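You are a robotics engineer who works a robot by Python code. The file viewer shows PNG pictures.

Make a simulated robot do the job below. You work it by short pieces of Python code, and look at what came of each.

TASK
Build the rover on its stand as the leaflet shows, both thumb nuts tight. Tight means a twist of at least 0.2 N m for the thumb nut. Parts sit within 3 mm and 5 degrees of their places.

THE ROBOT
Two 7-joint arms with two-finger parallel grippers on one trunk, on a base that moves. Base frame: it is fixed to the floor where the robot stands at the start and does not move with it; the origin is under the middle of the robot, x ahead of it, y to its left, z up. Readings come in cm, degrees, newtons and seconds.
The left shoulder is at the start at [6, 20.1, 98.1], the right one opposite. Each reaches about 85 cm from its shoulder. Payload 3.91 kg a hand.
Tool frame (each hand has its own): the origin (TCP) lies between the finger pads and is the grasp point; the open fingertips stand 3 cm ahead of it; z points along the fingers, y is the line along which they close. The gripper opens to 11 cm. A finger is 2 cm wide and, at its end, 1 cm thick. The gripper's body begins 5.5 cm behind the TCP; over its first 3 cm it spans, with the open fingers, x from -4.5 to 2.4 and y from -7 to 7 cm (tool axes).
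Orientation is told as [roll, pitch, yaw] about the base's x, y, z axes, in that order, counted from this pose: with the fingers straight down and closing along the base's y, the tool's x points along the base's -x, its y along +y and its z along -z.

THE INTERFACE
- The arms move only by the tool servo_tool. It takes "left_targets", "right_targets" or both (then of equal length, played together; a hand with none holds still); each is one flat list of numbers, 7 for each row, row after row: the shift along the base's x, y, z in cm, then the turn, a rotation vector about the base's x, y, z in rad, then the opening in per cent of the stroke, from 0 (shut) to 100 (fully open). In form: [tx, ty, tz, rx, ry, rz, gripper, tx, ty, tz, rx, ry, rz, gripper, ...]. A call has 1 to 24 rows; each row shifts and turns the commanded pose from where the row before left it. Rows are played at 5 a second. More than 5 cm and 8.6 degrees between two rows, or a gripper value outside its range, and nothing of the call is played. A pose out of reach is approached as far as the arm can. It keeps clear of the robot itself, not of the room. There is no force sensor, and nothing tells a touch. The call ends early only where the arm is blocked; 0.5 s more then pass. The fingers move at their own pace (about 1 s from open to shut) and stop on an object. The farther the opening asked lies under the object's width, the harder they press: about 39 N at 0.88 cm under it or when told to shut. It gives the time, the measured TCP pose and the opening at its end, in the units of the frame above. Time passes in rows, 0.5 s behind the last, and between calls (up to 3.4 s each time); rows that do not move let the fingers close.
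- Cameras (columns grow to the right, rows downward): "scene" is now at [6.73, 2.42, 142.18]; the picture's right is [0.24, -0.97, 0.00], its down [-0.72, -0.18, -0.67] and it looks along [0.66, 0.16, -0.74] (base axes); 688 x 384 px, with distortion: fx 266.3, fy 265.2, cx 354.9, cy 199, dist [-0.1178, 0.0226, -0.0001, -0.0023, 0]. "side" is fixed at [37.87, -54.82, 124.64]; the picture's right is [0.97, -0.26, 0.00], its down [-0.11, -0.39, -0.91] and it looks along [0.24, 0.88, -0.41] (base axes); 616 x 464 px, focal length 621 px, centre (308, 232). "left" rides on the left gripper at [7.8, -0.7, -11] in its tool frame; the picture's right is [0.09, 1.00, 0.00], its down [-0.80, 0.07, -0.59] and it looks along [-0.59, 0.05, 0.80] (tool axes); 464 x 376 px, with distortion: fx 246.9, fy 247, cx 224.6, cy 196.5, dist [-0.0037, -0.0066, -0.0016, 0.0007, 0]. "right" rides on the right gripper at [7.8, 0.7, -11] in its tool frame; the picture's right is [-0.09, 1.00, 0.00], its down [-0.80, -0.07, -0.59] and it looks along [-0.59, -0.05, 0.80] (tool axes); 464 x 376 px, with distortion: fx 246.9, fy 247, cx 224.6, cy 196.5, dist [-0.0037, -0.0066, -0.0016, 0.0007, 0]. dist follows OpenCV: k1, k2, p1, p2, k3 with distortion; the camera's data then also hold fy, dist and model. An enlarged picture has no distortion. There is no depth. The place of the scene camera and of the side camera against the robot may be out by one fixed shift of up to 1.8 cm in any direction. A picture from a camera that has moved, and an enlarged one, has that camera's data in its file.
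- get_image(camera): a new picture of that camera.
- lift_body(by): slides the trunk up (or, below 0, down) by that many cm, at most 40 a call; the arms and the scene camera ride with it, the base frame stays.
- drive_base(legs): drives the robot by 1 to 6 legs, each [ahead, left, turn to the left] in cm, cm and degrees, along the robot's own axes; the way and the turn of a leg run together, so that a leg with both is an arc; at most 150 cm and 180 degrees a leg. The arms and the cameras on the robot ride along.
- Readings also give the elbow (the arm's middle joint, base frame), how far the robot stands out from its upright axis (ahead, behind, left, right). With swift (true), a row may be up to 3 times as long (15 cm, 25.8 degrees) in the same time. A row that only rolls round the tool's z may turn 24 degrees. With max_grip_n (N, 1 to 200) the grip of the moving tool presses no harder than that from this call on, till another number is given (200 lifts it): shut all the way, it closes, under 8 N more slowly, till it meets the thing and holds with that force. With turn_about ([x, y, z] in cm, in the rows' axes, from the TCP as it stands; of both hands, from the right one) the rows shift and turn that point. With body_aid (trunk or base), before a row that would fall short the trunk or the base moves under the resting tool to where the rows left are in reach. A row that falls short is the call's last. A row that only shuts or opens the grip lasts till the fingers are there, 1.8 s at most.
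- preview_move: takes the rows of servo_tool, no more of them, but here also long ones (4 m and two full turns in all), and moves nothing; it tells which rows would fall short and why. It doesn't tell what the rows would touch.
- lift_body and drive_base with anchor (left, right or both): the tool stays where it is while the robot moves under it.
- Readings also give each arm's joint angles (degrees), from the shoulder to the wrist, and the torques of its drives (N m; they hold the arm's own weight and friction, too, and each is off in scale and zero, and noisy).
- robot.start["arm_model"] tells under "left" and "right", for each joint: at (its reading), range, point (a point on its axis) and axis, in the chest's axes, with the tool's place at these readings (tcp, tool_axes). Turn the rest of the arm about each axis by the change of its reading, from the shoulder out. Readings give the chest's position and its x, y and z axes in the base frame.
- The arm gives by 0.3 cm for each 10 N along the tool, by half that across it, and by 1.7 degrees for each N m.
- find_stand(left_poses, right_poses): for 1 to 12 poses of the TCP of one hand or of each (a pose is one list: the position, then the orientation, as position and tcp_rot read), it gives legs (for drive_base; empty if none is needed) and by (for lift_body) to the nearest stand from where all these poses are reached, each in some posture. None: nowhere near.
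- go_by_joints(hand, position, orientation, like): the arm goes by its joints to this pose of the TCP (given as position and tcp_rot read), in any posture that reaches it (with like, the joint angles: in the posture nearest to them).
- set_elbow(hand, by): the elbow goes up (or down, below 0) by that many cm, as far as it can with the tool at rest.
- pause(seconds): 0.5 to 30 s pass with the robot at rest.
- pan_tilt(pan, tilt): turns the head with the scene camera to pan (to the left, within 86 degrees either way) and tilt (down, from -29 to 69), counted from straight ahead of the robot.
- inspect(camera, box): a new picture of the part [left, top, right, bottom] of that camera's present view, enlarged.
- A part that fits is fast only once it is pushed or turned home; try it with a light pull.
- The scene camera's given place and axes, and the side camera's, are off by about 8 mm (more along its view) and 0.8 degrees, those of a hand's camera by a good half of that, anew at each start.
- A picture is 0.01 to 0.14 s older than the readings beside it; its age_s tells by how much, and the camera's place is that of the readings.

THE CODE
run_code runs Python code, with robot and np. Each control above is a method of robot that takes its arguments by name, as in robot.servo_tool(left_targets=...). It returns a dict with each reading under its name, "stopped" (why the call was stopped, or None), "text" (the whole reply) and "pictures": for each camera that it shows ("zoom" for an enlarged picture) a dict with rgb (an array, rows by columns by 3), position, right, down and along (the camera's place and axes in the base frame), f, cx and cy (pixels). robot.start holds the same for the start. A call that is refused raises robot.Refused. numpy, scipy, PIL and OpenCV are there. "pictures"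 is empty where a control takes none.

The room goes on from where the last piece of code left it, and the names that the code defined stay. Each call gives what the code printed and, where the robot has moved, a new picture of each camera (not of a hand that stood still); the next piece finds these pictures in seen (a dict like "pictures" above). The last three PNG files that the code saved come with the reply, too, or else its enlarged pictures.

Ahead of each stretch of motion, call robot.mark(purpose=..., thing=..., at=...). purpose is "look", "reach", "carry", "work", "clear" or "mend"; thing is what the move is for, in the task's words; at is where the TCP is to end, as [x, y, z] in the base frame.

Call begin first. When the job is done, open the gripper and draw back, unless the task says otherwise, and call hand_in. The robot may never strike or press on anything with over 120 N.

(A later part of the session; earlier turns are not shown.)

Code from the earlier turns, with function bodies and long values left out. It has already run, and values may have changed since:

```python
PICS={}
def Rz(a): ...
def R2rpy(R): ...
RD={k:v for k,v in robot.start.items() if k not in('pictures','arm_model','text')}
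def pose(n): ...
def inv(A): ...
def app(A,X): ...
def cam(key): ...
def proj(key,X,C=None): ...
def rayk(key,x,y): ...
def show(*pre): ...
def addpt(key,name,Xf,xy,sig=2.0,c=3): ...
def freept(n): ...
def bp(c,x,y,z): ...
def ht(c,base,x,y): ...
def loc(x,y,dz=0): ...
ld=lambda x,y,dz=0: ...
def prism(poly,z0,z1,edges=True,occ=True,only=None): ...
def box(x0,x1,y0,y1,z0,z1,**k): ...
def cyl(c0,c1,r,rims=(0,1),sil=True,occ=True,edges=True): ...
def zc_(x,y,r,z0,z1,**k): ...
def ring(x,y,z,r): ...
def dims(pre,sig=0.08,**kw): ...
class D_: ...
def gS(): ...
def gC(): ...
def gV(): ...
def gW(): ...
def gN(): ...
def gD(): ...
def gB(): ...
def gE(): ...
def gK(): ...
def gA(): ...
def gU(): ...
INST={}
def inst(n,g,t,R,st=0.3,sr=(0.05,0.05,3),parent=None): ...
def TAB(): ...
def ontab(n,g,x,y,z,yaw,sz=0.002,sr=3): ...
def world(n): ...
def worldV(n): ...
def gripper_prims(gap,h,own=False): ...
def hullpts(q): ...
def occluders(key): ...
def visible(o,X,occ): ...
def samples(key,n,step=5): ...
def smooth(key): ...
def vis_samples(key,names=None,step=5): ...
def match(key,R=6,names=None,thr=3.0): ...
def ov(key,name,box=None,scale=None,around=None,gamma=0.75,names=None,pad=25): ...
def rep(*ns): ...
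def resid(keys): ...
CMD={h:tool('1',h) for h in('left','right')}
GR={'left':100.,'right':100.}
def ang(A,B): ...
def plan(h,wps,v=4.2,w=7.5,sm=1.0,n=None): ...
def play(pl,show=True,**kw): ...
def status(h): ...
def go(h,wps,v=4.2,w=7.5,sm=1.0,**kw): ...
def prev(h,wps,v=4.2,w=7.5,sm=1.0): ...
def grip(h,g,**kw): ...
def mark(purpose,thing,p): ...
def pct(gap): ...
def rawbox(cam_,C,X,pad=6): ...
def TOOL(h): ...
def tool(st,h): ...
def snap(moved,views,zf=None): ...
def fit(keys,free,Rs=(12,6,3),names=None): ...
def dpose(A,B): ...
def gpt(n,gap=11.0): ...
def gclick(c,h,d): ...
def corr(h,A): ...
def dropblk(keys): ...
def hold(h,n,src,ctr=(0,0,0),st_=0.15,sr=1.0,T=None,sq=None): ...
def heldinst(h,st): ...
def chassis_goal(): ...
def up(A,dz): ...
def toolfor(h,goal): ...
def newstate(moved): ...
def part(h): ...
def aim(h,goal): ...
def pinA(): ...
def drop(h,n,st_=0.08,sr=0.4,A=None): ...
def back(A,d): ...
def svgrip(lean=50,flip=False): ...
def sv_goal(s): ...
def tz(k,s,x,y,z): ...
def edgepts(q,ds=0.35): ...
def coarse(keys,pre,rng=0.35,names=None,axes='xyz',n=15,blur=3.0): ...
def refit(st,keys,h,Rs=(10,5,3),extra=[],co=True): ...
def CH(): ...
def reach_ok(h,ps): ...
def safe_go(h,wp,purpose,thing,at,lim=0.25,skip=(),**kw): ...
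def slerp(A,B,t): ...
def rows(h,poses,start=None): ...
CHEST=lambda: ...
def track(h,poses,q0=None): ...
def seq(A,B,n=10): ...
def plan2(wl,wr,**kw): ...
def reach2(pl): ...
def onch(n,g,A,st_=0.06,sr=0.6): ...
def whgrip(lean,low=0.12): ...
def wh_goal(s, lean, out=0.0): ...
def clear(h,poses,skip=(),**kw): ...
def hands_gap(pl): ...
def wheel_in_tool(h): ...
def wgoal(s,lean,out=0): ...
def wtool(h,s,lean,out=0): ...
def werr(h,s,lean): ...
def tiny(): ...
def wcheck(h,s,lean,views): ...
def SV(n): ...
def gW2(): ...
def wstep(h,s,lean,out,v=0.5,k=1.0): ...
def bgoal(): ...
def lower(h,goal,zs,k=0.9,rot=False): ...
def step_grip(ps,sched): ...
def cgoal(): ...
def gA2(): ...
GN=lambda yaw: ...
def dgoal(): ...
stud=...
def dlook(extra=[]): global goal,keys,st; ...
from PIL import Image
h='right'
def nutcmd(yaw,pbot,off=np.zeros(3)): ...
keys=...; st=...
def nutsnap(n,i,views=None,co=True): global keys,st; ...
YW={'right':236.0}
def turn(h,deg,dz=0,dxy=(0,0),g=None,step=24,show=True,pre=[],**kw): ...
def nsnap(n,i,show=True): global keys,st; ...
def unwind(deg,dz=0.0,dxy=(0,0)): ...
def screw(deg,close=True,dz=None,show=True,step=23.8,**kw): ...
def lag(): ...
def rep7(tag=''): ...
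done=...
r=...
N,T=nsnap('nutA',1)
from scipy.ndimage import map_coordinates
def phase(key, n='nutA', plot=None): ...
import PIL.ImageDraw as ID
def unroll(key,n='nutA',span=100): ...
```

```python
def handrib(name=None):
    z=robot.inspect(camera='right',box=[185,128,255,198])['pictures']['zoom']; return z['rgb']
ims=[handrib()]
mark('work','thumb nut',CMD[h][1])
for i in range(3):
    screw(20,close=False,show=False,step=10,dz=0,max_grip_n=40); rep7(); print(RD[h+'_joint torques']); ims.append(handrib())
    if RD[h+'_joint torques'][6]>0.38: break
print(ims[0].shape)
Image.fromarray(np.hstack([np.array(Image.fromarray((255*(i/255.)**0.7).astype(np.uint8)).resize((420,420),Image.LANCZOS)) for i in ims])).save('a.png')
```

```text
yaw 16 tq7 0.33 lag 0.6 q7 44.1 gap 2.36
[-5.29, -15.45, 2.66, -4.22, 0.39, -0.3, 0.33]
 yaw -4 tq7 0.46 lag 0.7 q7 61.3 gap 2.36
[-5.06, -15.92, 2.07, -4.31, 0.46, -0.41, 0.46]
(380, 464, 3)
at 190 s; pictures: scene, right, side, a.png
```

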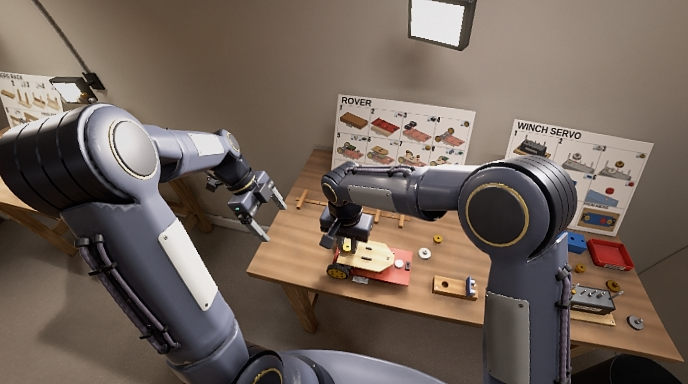

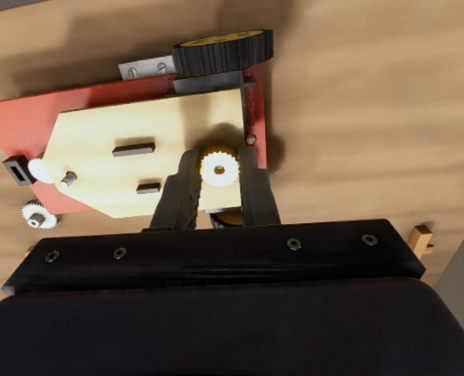

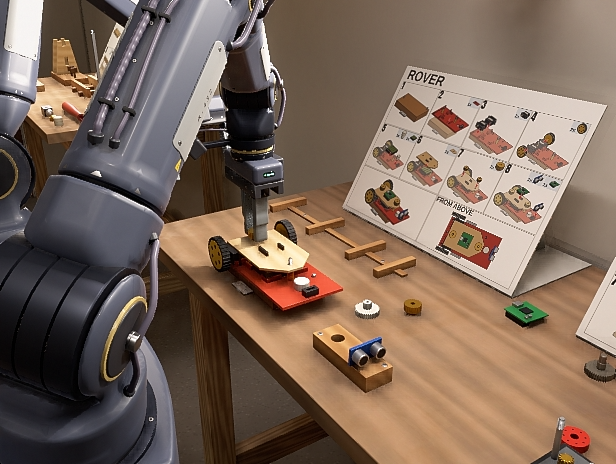

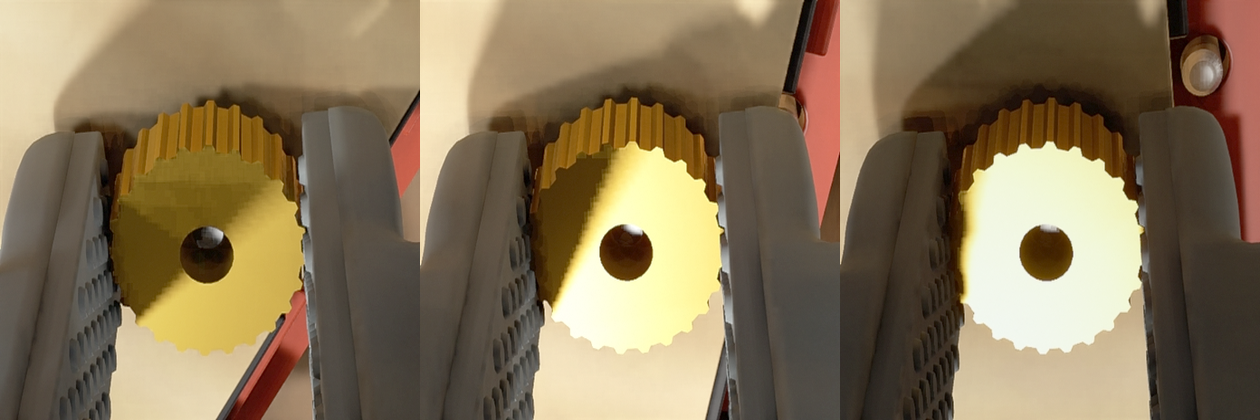

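```python
C=CMD[h]; N1=INST['n10']['pose']()[1]; print(N1, R2rpy(C[0]), YW)
g=pct(4.4); YP=205
PK=N1+[0,0,2.1]+[0.15,0.12,0.0]
def yawpath(h,wps,y0,v=3.8,w=20,sm=1.0):
    """vertical hand; wps=(yaw,p,grip[,v]); yaw unwrapped"""
    ys=[y0];ps=[CMD[h][1]];gs=[GR[h]];ts=[0.]
    for q in wps:
        p=np.array(q[1],float); vv=q[3] if len(q)>3 else v
        ts.append(ts[-1]+max(np.linalg.norm(p-ps[-1])/vv,abs(q[0]-ys[-1])/w,1e-3)); ys.append(q[0]); ps.append(p); gs.append(q[2])
    ts=np.array(ts); N=int(np.ceil(ts[-1]+2*sm-1e-6)); ts=ts*(N-2*sm)/ts[-1]; ps=np.array(ps); out=[]
    for i in range(1,N+1):
        tt=np.clip(i-sm+np.linspace(-sm,sm,21),0,ts[-1])
        out.append((Rz(np.interp(tt,ts,ys).mean()-y0)@CMD[h][0],np.array([np.interp(tt,ts,ps[:,j]).mean() for j in range(3)]),wps[-1][2]))
    out[-1]=(Rz(ys[-1]-y0)@CMD[h][0],ps[-1],gs[-1]); return out
y0=YW[h]
ps=[(C[0],C[1],g)]+yawpath(h,[(y0+5,C[1]+[0,0,3.2],g,2.5),(YP-40,[68.5,-2.5,89.8],g),(YP,PK+[0,0,3.5],g),(YP,PK,g,1.8)],y0)
b=clear(h,ps,gap=4.4); print(reach_ok(h,ps)); print(track(h,ps)[-1])
```

```text
[71.59 -7.07 79.54] [ 0.   0.  -4.4] {'right': -4.400000000000034}
17 rows; clearance {('svA', 'tip'): (0.95, 0.5), ('svB', 'tip'): (0.9, 1.0), ('deck', 'tip'): (0.47, 1.0), ('nutA', 'tip'): (0.83, 2.0), ('nutA', 'finger'): (0.84, 1.0), ('n10', 'tip'): (0.93, 15.0), ('table', 'tip'): (0.51, 17.0), ('gear', 'finger'): (1.04, 17.0), ('n10', 'finger'): (0.93, 17.0)}
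True
(array([  19.,   63.,   54.,   85.,  -69.,   77., -152.]), np.float64(0.0), np.float64(0.0), 20)
at 190 s; pictures: scene, side
```

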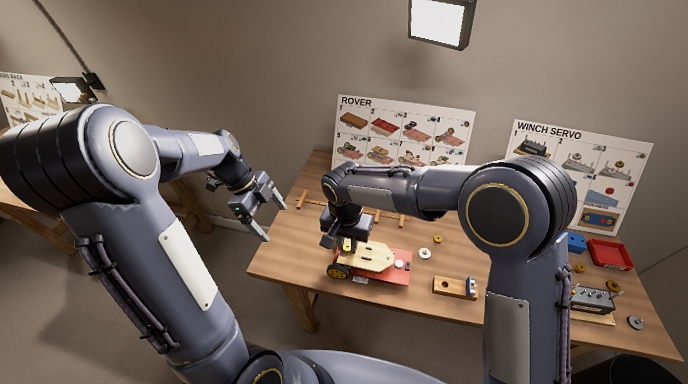

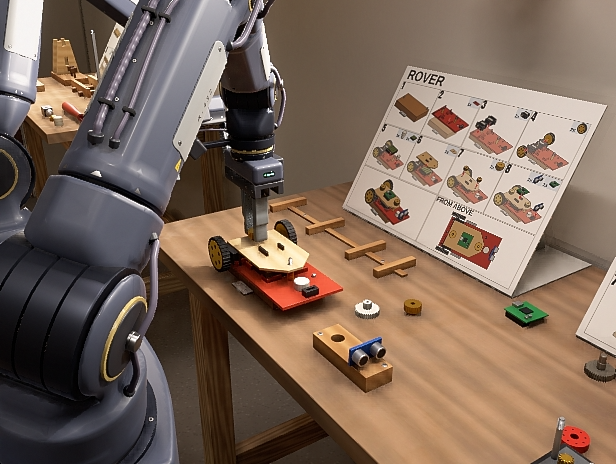

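```python
mark('clear','thumb nut',C[1]); play({h:ps[:1]},show=False)
mark('reach','second thumb nut',PK); play({h:ps[1:]}); YW[h]=YP
st,keys=snap(['right'],{'right':['n10'],'side':['n10','ch'],'scene':['n10','ch'],'left':['ch','whA','whB','deck','nutA']})
refit(st,keys,h,extra=['o_n10.x','o_n10.y','o_deck.','o_ch.','o_nutA.x','o_nutA.y','o_nutA.z'])
N=INST['n10']['pose'](); print(N[1],'nut in tool',app(inv(TOOL(h)),N[1])); print('nutA',INST['nutA']['pose']()[1]-stud(1),'deck',dpose(INST['deck']['pose'](),dgoal()))
ov(keys[0],'a.png',around=['n10'],pad=160);ov(keys[1],'b.png',around=['n10'],pad=120); ov(keys[3],'c.png',around=['deck'],pad=60)
```

```text
Traceback (most recent call last):
  File "code96", line 2, in <module>
    mark('reach','second thumb nut',PK); play({h:ps[1:]}); YW[h]=YP
                                         ~~~~^^^^^^^^^^^^
  File "code21", line 26, in play
    r=robot.servo_tool(**{h+'_targets':rows(h,ps[a:b]) for h,ps in pl.items()},**kw); rec(r,False)
Refused: row 3 steps farther than a row can; nothing moved
at 191 s; pictures: scene, right, side
```

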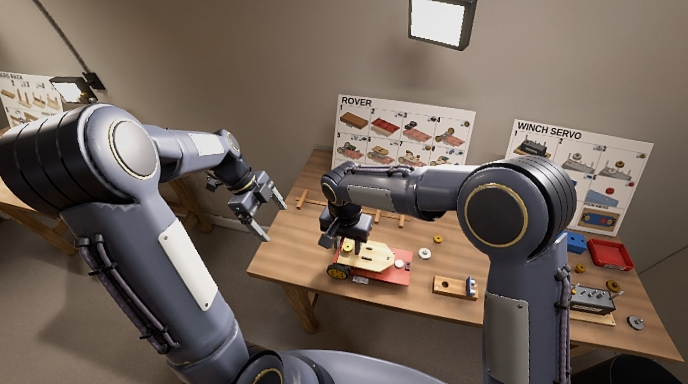

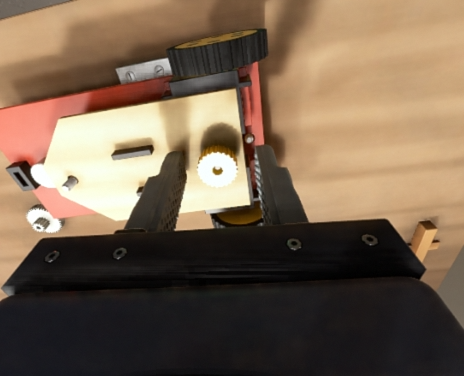

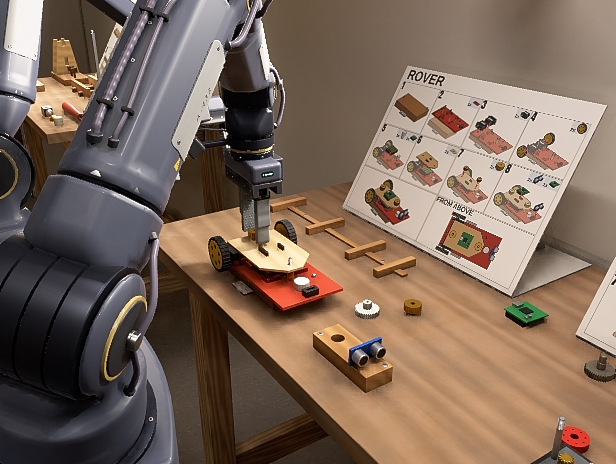

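```python
C=CMD[h]; YP=172
ps=yawpath(h,[(y0+16,C[1]+[0,0,3.2],g,2.5),(YP-42,[68.5,-2.5,89.6],g),(YP-12,PK+[0,0,3.2],g),(YP,PK,g,2.2)],y0,w=8.2)
b=clear(h,ps,gap=4.4); ok=reach_ok(h,ps); print(track(h,ps)[-1], max(ang(a[0],b_[0]) for a,b_ in zip(ps[:-1],ps[1:])))
if ok and len(ps)<=24 and min(v[0] for v in b.values())>0.4:
    mark('reach','second thumb nut',PK); play({h:ps}); YW[h]=YP
    st,keys=snap(['right'],{'right':['n10'],'side':['n10','ch'],'scene':['n10','ch'],'left':['ch','whA','whB','deck','nutA']})
    refit(st,keys,h,extra=['o_n10.x','o_n10.y','o_deck.','o_ch.','o_nutA.x','o_nutA.y','o_nutA.z'])
    N=INST['n10']['pose'](); print(N[1],'nut in tool',app(inv(TOOL(h)),N[1])); print('nutA',INST['nutA']['pose']()[1]-stud(1),'deck',dpose(INST['deck']['pose'](),dgoal()))
    ov(keys[0],'a.png',around=['n10'],pad=160);ov(keys[1],'b.png',around=['n10'],pad=120); ov(keys[3],'c.png',around=['deck'],pad=60)
```

```text
24 rows; clearance {('svA', 'tip'): (1.16, 0.5), ('svB', 'tip'): (1.1, 0.5), ('deck', 'tip'): (0.68, 0.5), ('nutA', 'tip'): (0.83, 1.5), ('nutA', 'finger'): (0.91, 0.5), ('n10', 'tip'): (0.79, 22.5), ('table', 'tip'): (0.51, 24.0), ('n10', 'finger'): (0.84, 24.0)}
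(array([   9.,   55.,   35.,   85.,  -54.,   66., -125.]), np.float64(0.0), np.float64(0.0), 47) 8.018181818181864
t 196.0 right cmd [71.74 -6.95 81.64] read-cmd [-0.06 -0.25 -0.01] [-0.06  0.31  0.2 ] gap 4.44 q [8.3, 53.6, 32.8, 85.1, -51.8, 64.7, -126.8] tq [-5.68, -18.02, 4.51, -2.6, -0.12, -0.12, 0.05] chest z 97.98
coarse [-0.01  0.03  0.29]
R75 {'n10': (119, 0.53)}
D75 {'stand': (124, 0.48), 'n10': (84, 0.38), 'ch': (497, 0.41), 'svA': (17, 1.06), 'svB': (11, 0.14), 'whA': (9, 2.06), 'whB': (23, 0.63), 'batt': (38, 0.96), 'cas': (86, 0.53), 'deck': (270, 0.25), 'nutA': (21, 0.65)}
S75 {'stand': (87, 0.19), 'n10': (58, 0.47), 'block': (59, 0.12), 'ch': (268, 0.33), 'svA': (46, 0.44), 'svB': (42, 0.52), 'whA': (243, 0.38), 'whB': (76, 0.51), 'cas': (48, 0.21), 'deck': (292, 0.14), 'nutA': (66, 0.41)}
L75 {'stand': (70, 0.37), 'ch': (331, 0.41), 'svA': (162, 0.32), 'svB': (160, 0.64), 'whA': (99, 1.11), 'whB': (142, 1.12), 'deck': (151, 0.21), 'nutA': (130, 0.5)}
true-cmd ([-0.103, -0.195, -0.048], [-0.09, 0.29, 0.17])
[71.59 -7.08 79.54] nut in tool [-0.05 -0.06  2.05]
nutA [0.01 0.02 0.47] deck ([-0.024, 0.005, 0.041], [-0.03, -0.06, -0.5])
a.png = ('R75', 0, 0, 2.63)
b.png = ('D75', 1024, 312, np.float64(3.91))
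c.png = ('L75', 98, 133, np.float64(2.83))
at 196 s; pictures: scene, right, side, a.png, b.png, c.png
```

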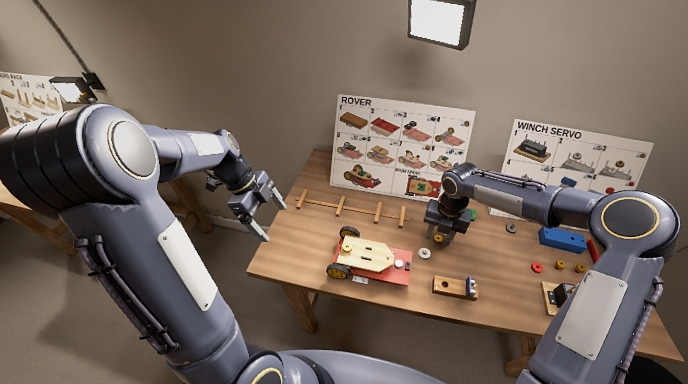

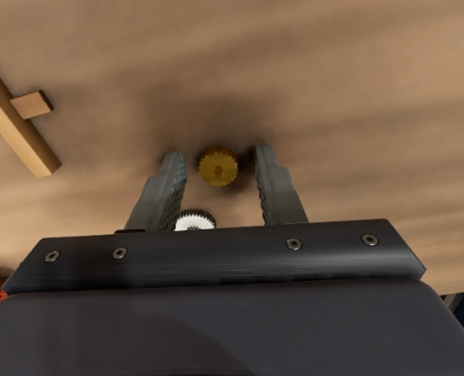

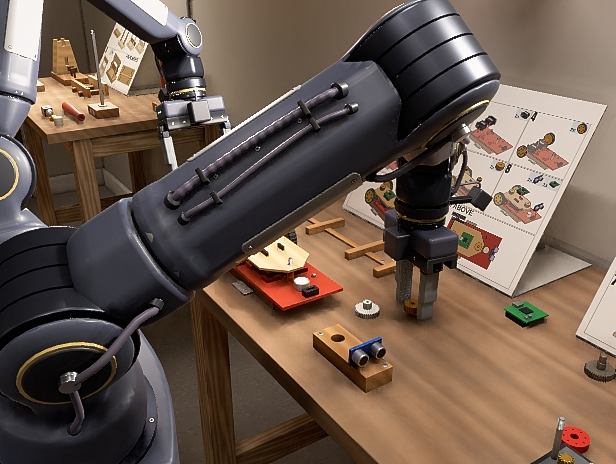

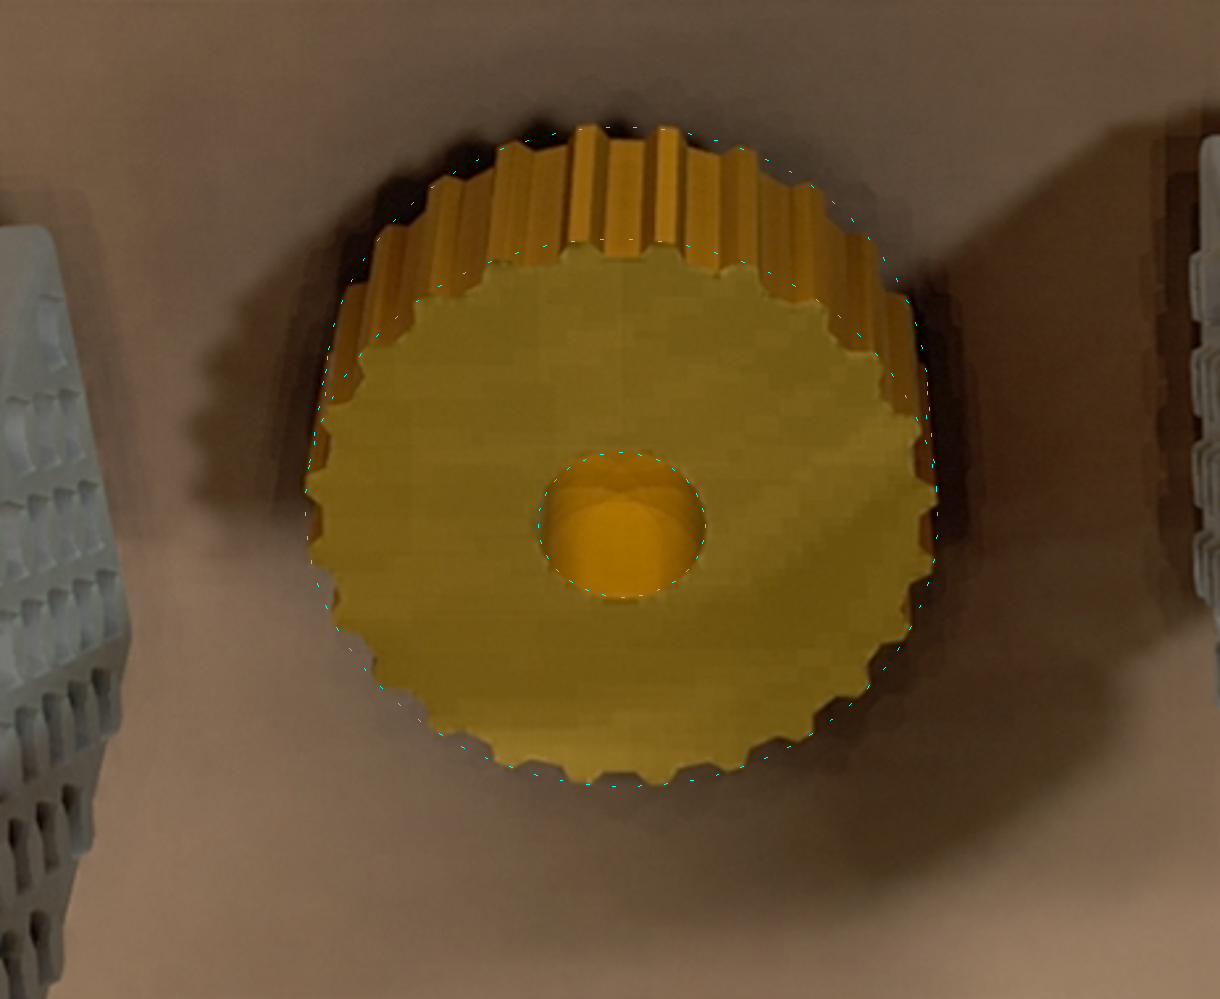

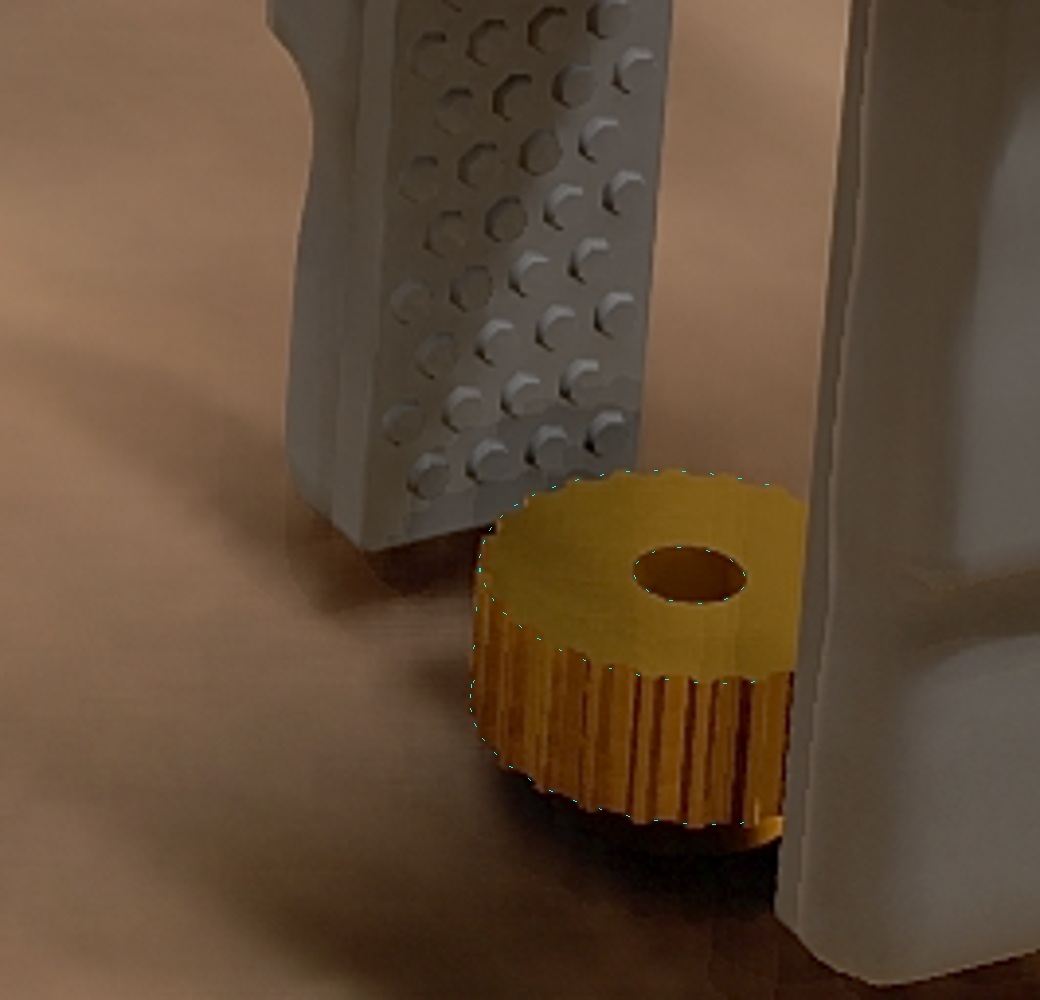

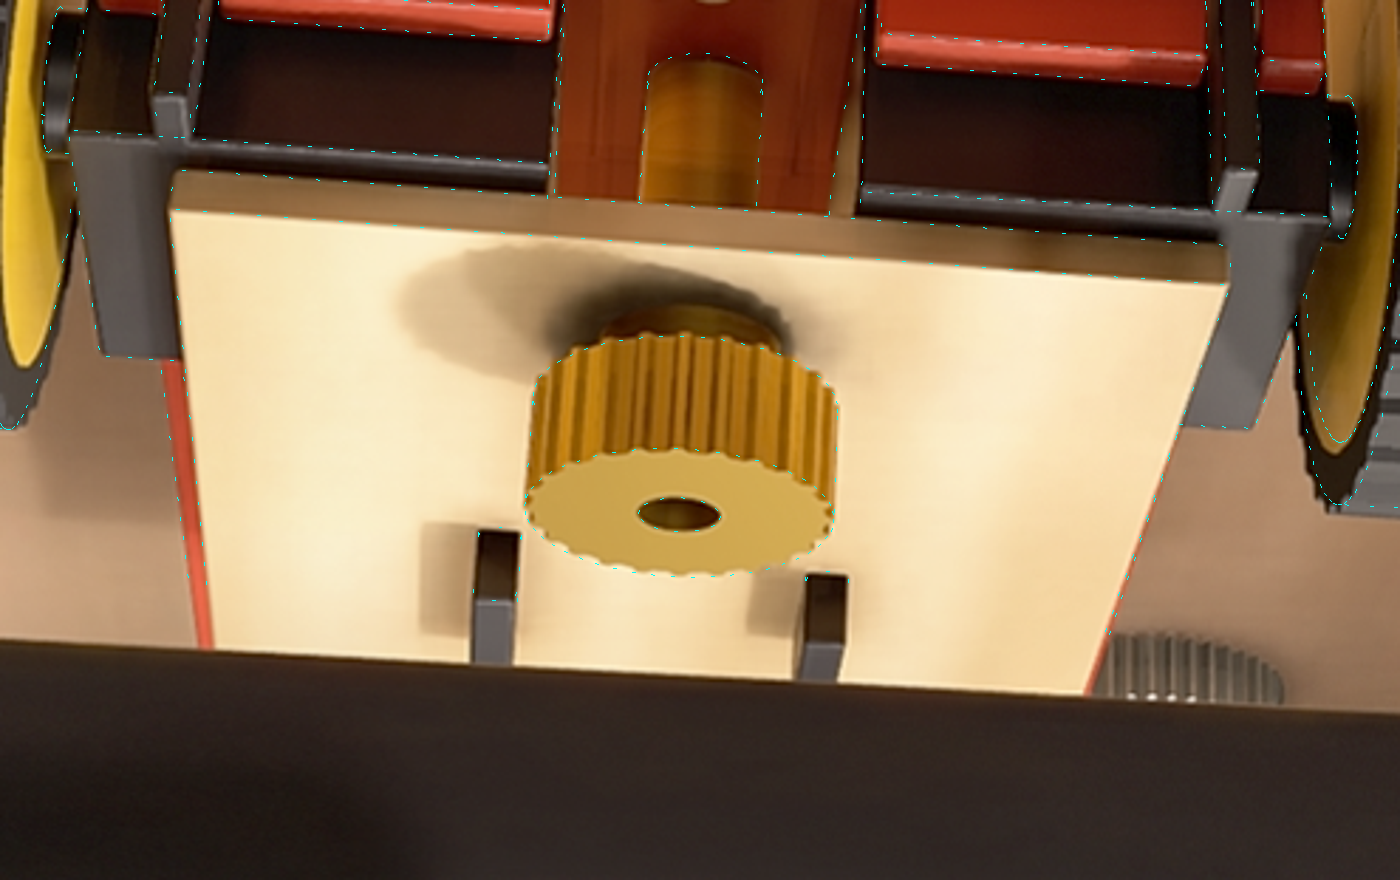

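```python
C=CMD[h]; T=TOOL(h); d=N[1]-T[1]; d[2]=0.04; d[:2]*=0.7
mark('reach','second thumb nut',C[1]+d)
play({h:[(C[0],C[1]+d,GR[h]),(C[0],C[1]+d,0)]},max_grip_n=25)
st,keys=snap(['right'],{'right':['n10'],'side':['n10','ch'],'scene':['n10','ch']})
refit(st,keys,h,extra=['o_n10.x','o_n10.y'])
N=INST['n10']['pose'](); print(N[1],'nut in tool',app(inv(TOOL(h)),N[1]))
hold(h,'n1H','n10',sr=0.3); o=pose('o_n1H'); print(o[1],R2rpy(o[0]))
if 2.25<RD['right_finger_gap']<2.5:
    C=CMD[h]; YAW=226; pH=nutcmd(YAW,stud(2)+[0,0,0.45],np.array([-0.07,-0.12,0.1]))
    ps=yawpath(h,[(YP+6,C[1]+[0,0,3.0],0,2.5),(YP+24,[68.0,-3.2,89.6],0),(YAW-6,pH+[1.2,-1.3,1.5],0),(YAW,pH+[0,0,0.7],0,2.0),(YAW,pH,0,1.0)],YP,w=8.0,v=3.6)
    b=clear(h,ps); ok=reach_ok(h,ps); print(track(h,ps)[-1])
    if ok and all(v[0]>0.25 or v[1]<=1 for v in b.values()):
        mark('carry','second thumb nut',pH); play({h:ps}); YW[h]=YAW
        V2={'right':['n1H','deck'],'left':['ch','whA','whB','deck'],'side':['ch','whA','whB','n1H'],'scene':['ch','whA','whB','n1H']}
        nutsnap('n1H',2,V2)
        ov(keys[0],'a.png',around=['n1H@'+st],pad=140); ov(keys[2],'c.png',around=['n1H@'+st],pad=120); ov(keys[3],'b.png',around=['n1H@'+st],pad=80)
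```

```text
t 197.7 right cmd [71.71 -6.91 81.68] read-cmd [-0.06 -0.38 -0.16] [-0.07  0.21  0.1 ] gap 2.41 q [8.2, 53.4, 32.8, 85.5, -51.9, 64.5, -126.5] tq [-6.25, -16.95, 4.57, -3.15, -0.09, -0.08, -0.04] chest z 97.98
coarse [-0.    0.17  0.35]
R76 {'n10': (123, 0.74)}
D76 {'stand': (126, 0.53), 'n10': (50, 0.35), 'ch': (498, 0.41), 'svA': (15, 0.43), 'svB': (11, 0.13), 'whA': (16, 2.1), 'whB': (24, 0.63), 'batt': (39, 0.98), 'cas': (86, 0.53), 'deck': (270, 0.24), 'nutA': (25, 1.45)}
S76 {'stand': (84, 0.2), 'n10': (48, 0.47), 'block': (59, 0.11), 'ch': (269, 0.34), 'svA': (46, 0.35), 'svB': (42, 0.47), 'whA': (243, 0.38), 'whB': (77, 0.48), 'cas': (48, 0.21), 'deck': (292, 0.13), 'nutA': (66, 0.43)}
true-cmd ([-0.163, -0.243, -0.08], [-0.07, 0.19, 0.1])
[71.58 -7.15 79.54] nut in tool [ 0.04 -0.01  2.06]
[0.04 0.   2.06] [ -0.12  -0.24 172.1 ]
11 rows; clearance {('table', 'tip'): (0.85, 0.5), ('table', 'held'): (0.32, 0.5), ('ch', 'held'): (0.5, 11.0), ('ch', 'tip'): (1.03, 11.0)}
(array([   4.,   60.,   62.,   98.,  -64.,   82., -146.]), np.float64(0.0), np.float64(0.0), 26)
t 200.2 right cmd [59.55  5.92 88.35] read-cmd [-0.11 -0.28 -0.1 ] [-0.08  0.35 -0.1 ] gap 2.41 q [-3.1, 50.6, 47.7, 98.3, -52.8, 71.8, -152.2] tq [-4.57, -14.97, 5.14, -3.24, -0.05, -0.09, -0.03] chest z 97.98
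coarse [-0.1   0.05  0.17]
R77 {'stand': (74, 0.32), 'ch': (66, 0.19), 'svA': (152, 0.89), 'svB': (5, 1.15), 'whA': (21, 1.51), 'cas': (3, 0.34), 'deck': (417, 0.59), 'nutA': (110, 1.3), 'n1H@77': (120, 0.87)}
L77 {'stand': (69, 0.32), 'ch': (339, 0.43), 'svA': (161, 0.34), 'svB': (158, 0.64), 'whA': (99, 1.18), 'whB': (136, 1.17), 'deck': (150, 0.3), 'nutA': (130, 0.54)}
D77 {'stand': (127, 0.48), 'ch': (513, 0.41), 'svA': (62, 0.73), 'svB': (13, 0.05), 'whA': (185, 0.6), 'whB': (49, 0.78), 'batt': (38, 1.0), 'cas': (86, 0.77), 'deck': (304, 0.31), 'nutA': (116, 0.83), 'n1H@77': (95, 0.71)}
S77 {'stand': (86, 0.34), 'ch': (255, 0.36), 'svA': (46, 0.39), 'svB': (42, 0.45), 'whA': (243, 0.35), 'whB': (113, 0.45), 'cas': (47, 0.57), 'deck': (252, 0.15), 'nutA': (66, 0.48), 'n1H@77': (8, 0.56)}
true-cmd ([-0.198, -0.168, 0.067], [0.06, 0.31, -0.16])
nut-stud [-0.14 -0.04  1.92] [ 179.59    0.1  -126.26] o [0.05 0.   2.06]
a.png = ('R77', 1027, 741, np.float64(2.31))
c.png = ('D77', 352, 53, np.float64(2.99))
b.png = ('S77', 362, 90, 4)
at 200 s; pictures: scene, right, side, a.png, c.png, b.png
```

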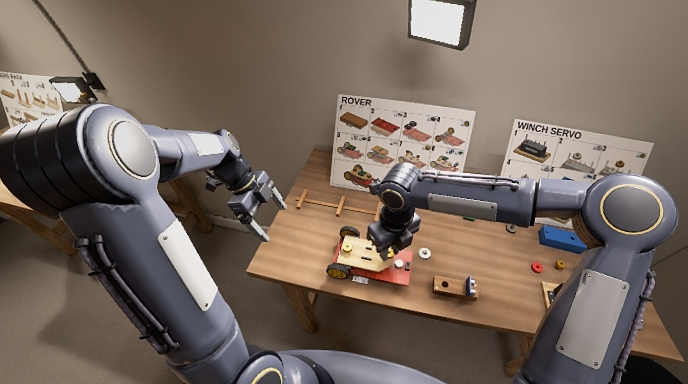

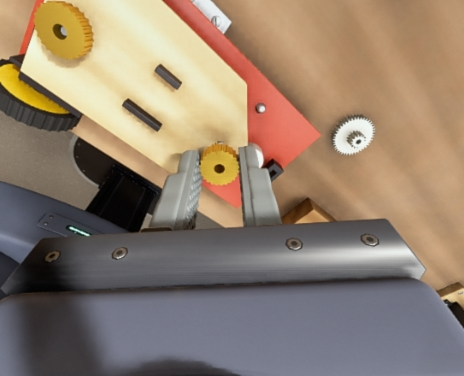

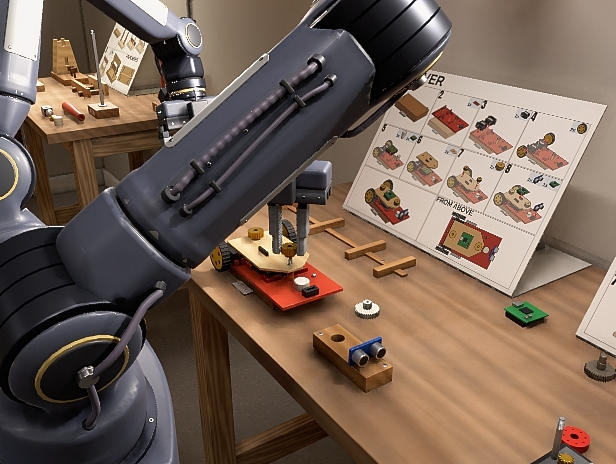

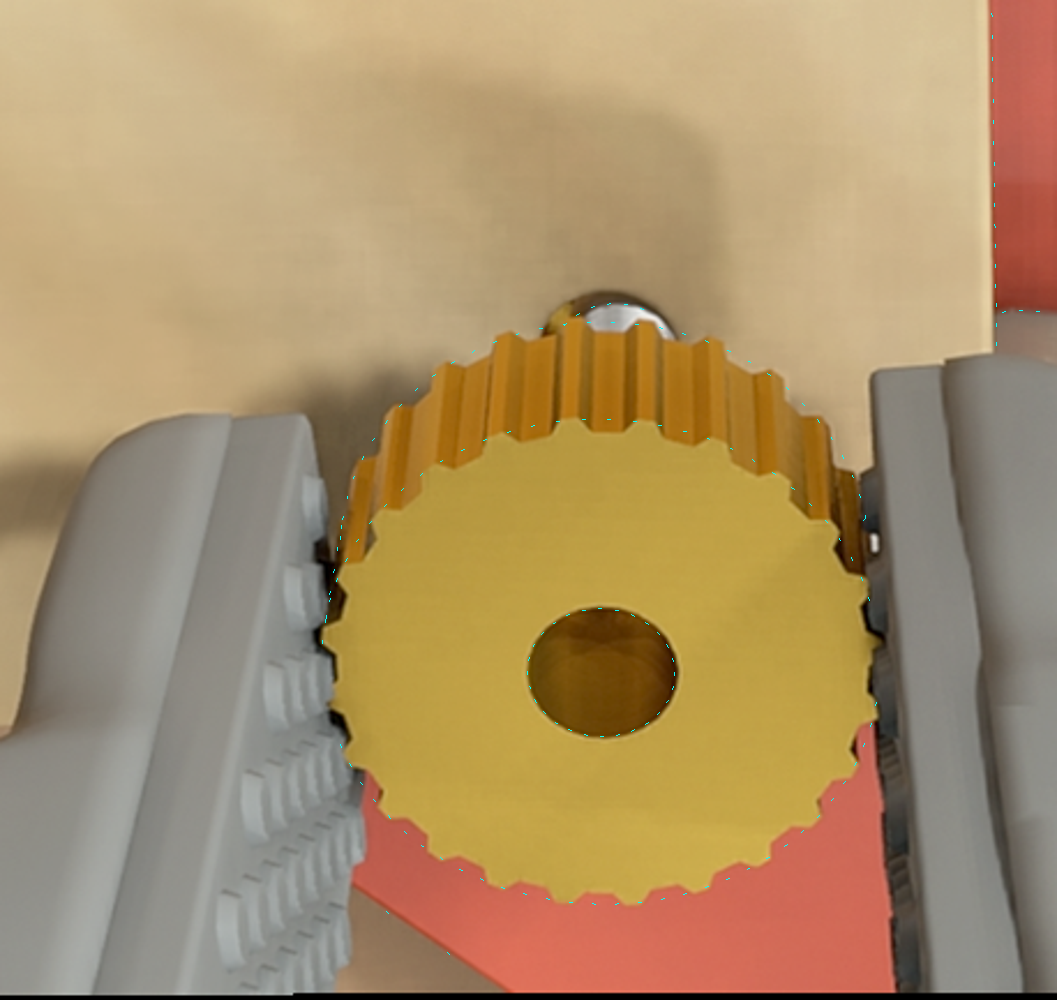

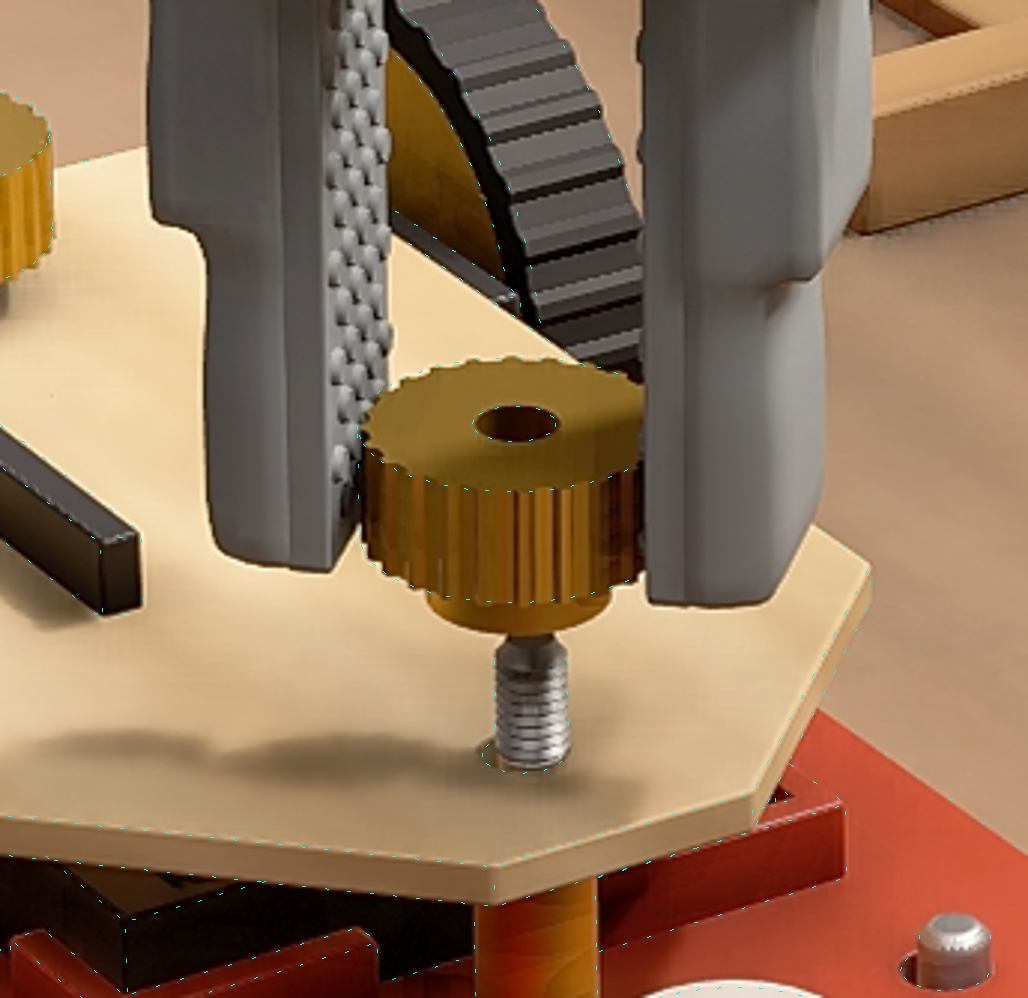

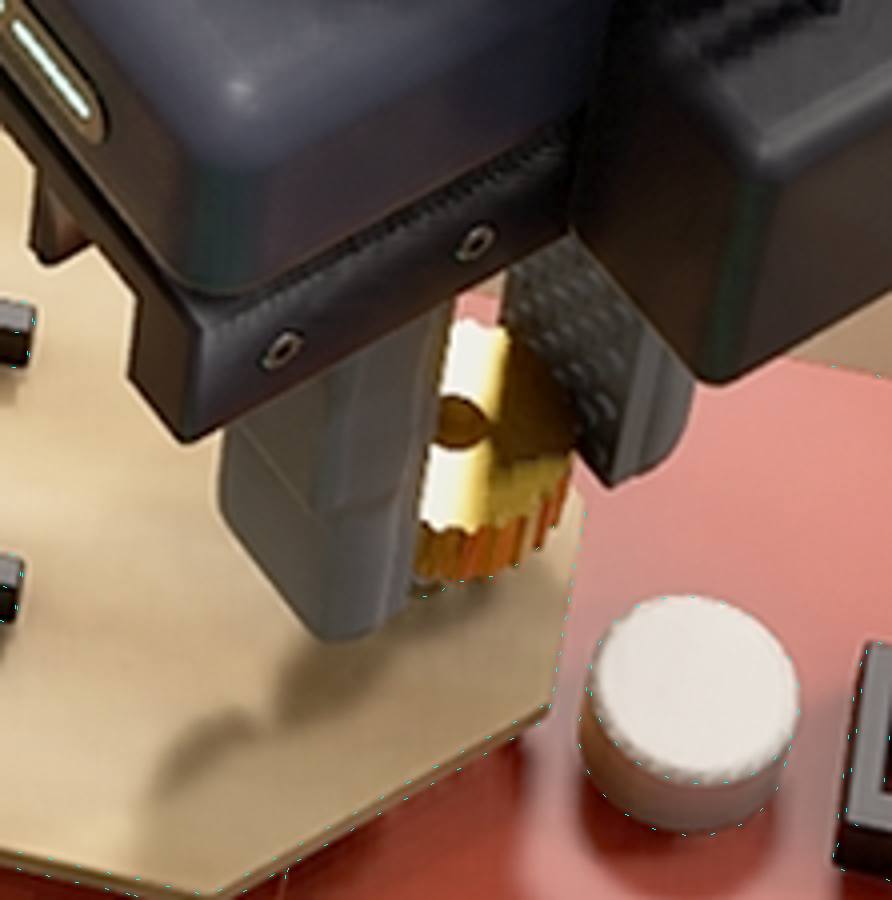

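```python
goal=(part(h)[0],stud(2)+[0.01,0.05,0])
mark('carry','second thumb nut',CMD[h][1]+[0.14,0.08,-1.2])
lower(h,goal,[1.72,1.5,1.27],k=1.0)
nutsnap('n1H',2,V2)
ov(keys[2],'c.png',around=['n1H@'+st],pad=120)
```

```text
t 201.0 right cmd [59.69  6.01 87.7 ] read-cmd [-0.2  -0.27 -0.3 ] [-0.    0.28 -0.1 ] gap 2.41 q [-3.0, 51.4, 47.1, 98.4, -53.5, 71.0, -152.0] tq [-4.16, -14.8, 4.63, -3.26, -0.22, 0.02, -0.07] chest z 97.98
coarse [0.05 0.05 0.25]
R78 {'stand': (78, 0.45), 'ch': (41, 0.85), 'svA': (151, 1.21), 'svB': (10, 0.36), 'whA': (23, 0.92), 'deck': (415, 0.75), 'nutA': (113, 1.16), 'n1H@78': (120, 0.88)}
L78 {'stand': (69, 0.31), 'ch': (330, 0.43), 'svA': (161, 0.36), 'svB': (154, 0.61), 'whA': (99, 1.07), 'whB': (137, 1.22), 'deck': (150, 0.31), 'nutA': (130, 0.56)}
D78 {'stand': (128, 0.5), 'ch': (508, 0.42), 'svA': (62, 0.68), 'svB': (12, 0.06), 'whA': (171, 0.6), 'whB': (47, 0.65), 'batt': (38, 0.99), 'cas': (86, 0.85), 'deck': (309, 0.3), 'nutA': (116, 0.82), 'n1H@78': (95, 0.72)}
S78 {'stand': (87, 0.28), 'ch': (251, 0.34), 'svA': (45, 0.45), 'svB': (42, 0.49), 'whA': (244, 0.37), 'whB': (114, 0.44), 'cas': (48, 0.46), 'deck': (248, 0.15), 'nutA': (66, 0.47), 'n1H@78': (7, 0.24)}
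true-cmd ([-0.19, -0.257, -0.014], [0.12, 0.27, -0.22])
nut-stud [ 0.02 -0.03  1.2 ] [ 179.59    0.17 -126.31] o [0.05 0.   2.05]
c.png = ('D78', 358, 78, np.float64(2.99))
at 201 s; pictures: scene, right, side, c.png
```

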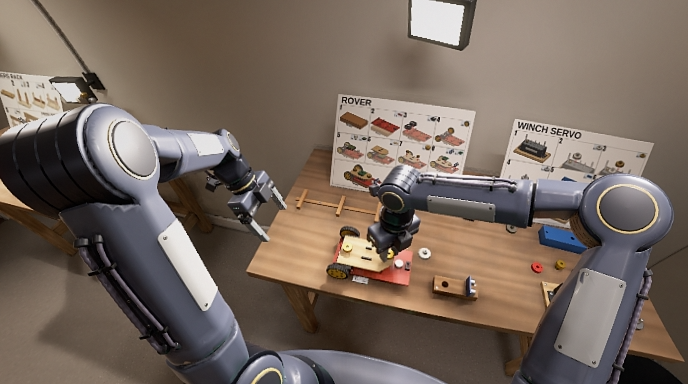

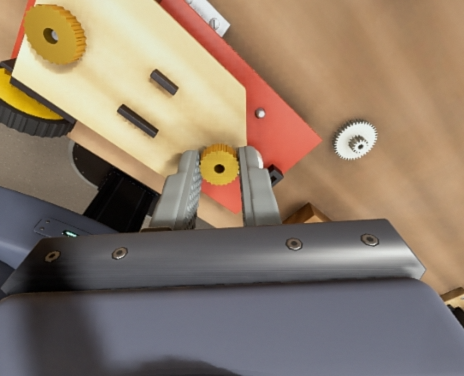

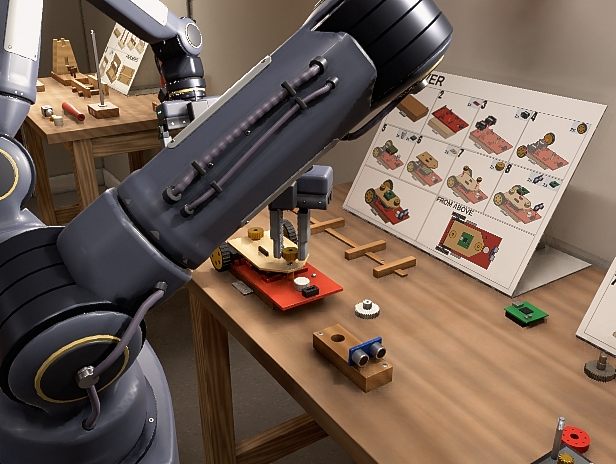

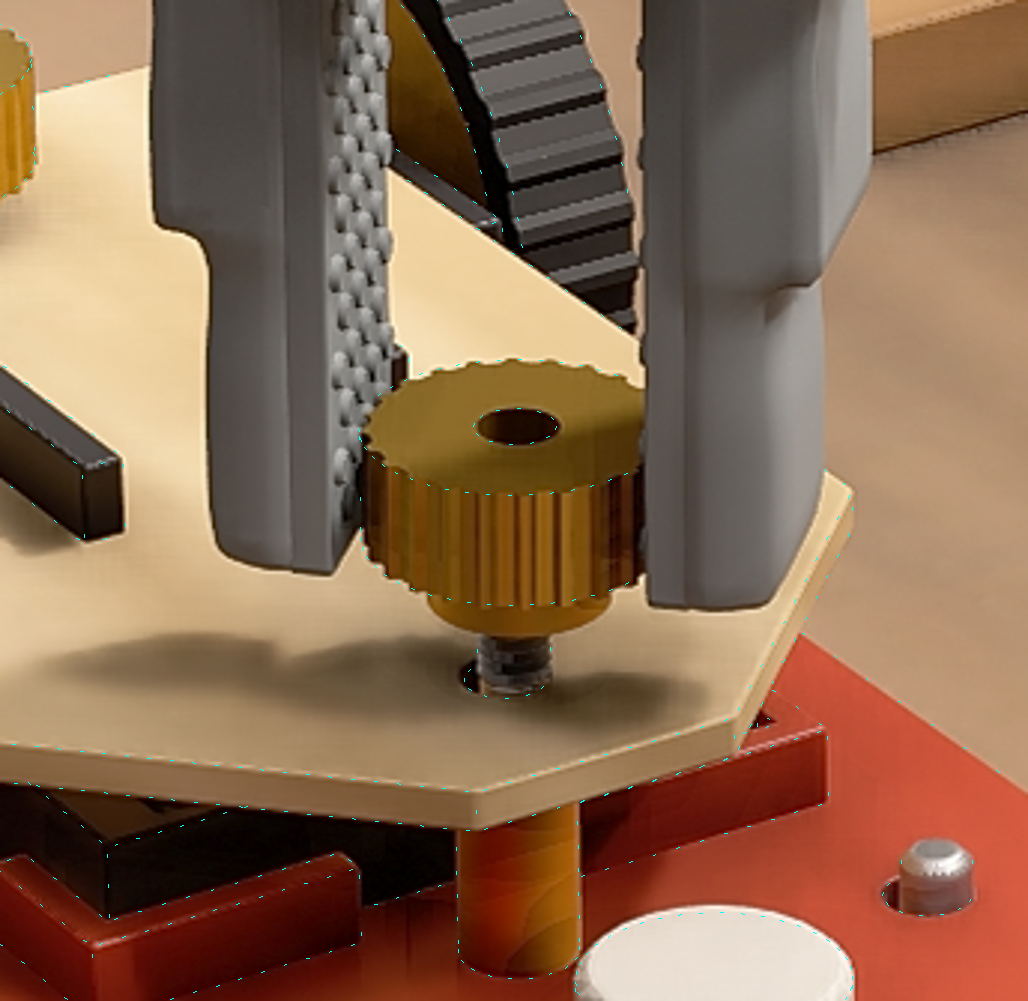

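```python
C=CMD[h]; print(RD["right joints allow a turn about the tool's z of"])
deg=345; n=15
ps=[(C[0],C[1]+[-0.01,0.03,-0.28],0),(C[0],C[1]+[-0.01,0.04,-0.52],0)]+[(Rz(-deg*(i+1)/n)@C[0],C[1]+[-0.01-0.06*(i+1)/n,0.04,-0.52-0.1*(i+1)/n],0) for i in range(n)]
clear(h,ps,held=False,gap=3.7,thr=1.5)
if reach_ok(h,ps):
    mark('work','second thumb nut',ps[-1][1]); play({h:ps}); YW[h]-=deg
    nutsnap('n1H',2,V2)
    print(RD["right joints allow a turn about the tool's z of"])
    ov(keys[0],'a.png',around=['n1H@'+st],pad=140); ov(keys[2],'c.png',around=['n1H@'+st],pad=120)
```

```text
[360.0, -30.0]
17 rows; clearance {('deck', 'tip'): (0.64, 17.0), ('ch', 'tip'): (1.11, 13.5), ('ch', 'finger'): (1.5, 16.0)}
t 205.1 right cmd [59.62  6.05 87.08] read-cmd [-0.17 -0.28  0.16] [-0.35  0.19 -0.  ] gap 2.41 q [-56.9, 45.9, -30.7, 98.4, 5.6, 51.7, 147.6] tq [-4.04, -11.18, -0.65, -4.24, 0.17, -0.31, 0.02] chest z 98.12
coarse [-0.05  0.03  0.08]
R79 {'stand': (38, 1.94), 'ch': (41, 0.83), 'svA': (95, 0.58), 'whA': (3, 0.25), 'cas': (10, 0.47), 'deck': (404, 0.72), 'nutA': (28, 2.06), 'n1H@79': (122, 0.71)}
L79 {'stand': (69, 0.34), 'ch': (335, 0.47), 'svA': (160, 0.35), 'svB': (159, 0.64), 'whA': (99, 0.88), 'whB': (142, 1.15), 'deck': (150, 0.22), 'nutA': (130, 0.51)}
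D79 {'stand': (117, 0.47), 'ch': (488, 0.79), 'svA': (61, 0.92), 'svB': (15, 0.75), 'whA': (278, 0.84), 'whB': (64, 1.11), 'batt': (37, 0.45), 'cas': (81, 1.83), 'deck': (318, 0.69), 'nutA': (116, 0.85), 'n1H@79': (101, 0.92)}
S79 {'stand': (80, 0.76), 'ch': (253, 0.41), 'svA': (46, 0.44), 'svB': (42, 0.44), 'whA': (243, 0.41), 'whB': (114, 0.44), 'cas': (41, 0.34), 'deck': (214, 0.19), 'nutA': (66, 0.53)}
true-cmd ([-0.144, -0.236, 0.161], [-0.22, 0.13, 0.15])
nut-stud [-0.01  0.02  0.77] [ 179.83   -0.02 -110.95] o [0.04 0.   2.03]
[60.0, -360.0]
a.png = ('R79', 1082, 745, np.float64(2.31))
c.png = ('D79', 357, 94, np.float64(2.99))
at 205 s; pictures: scene, right, side, a.png, c.png
```

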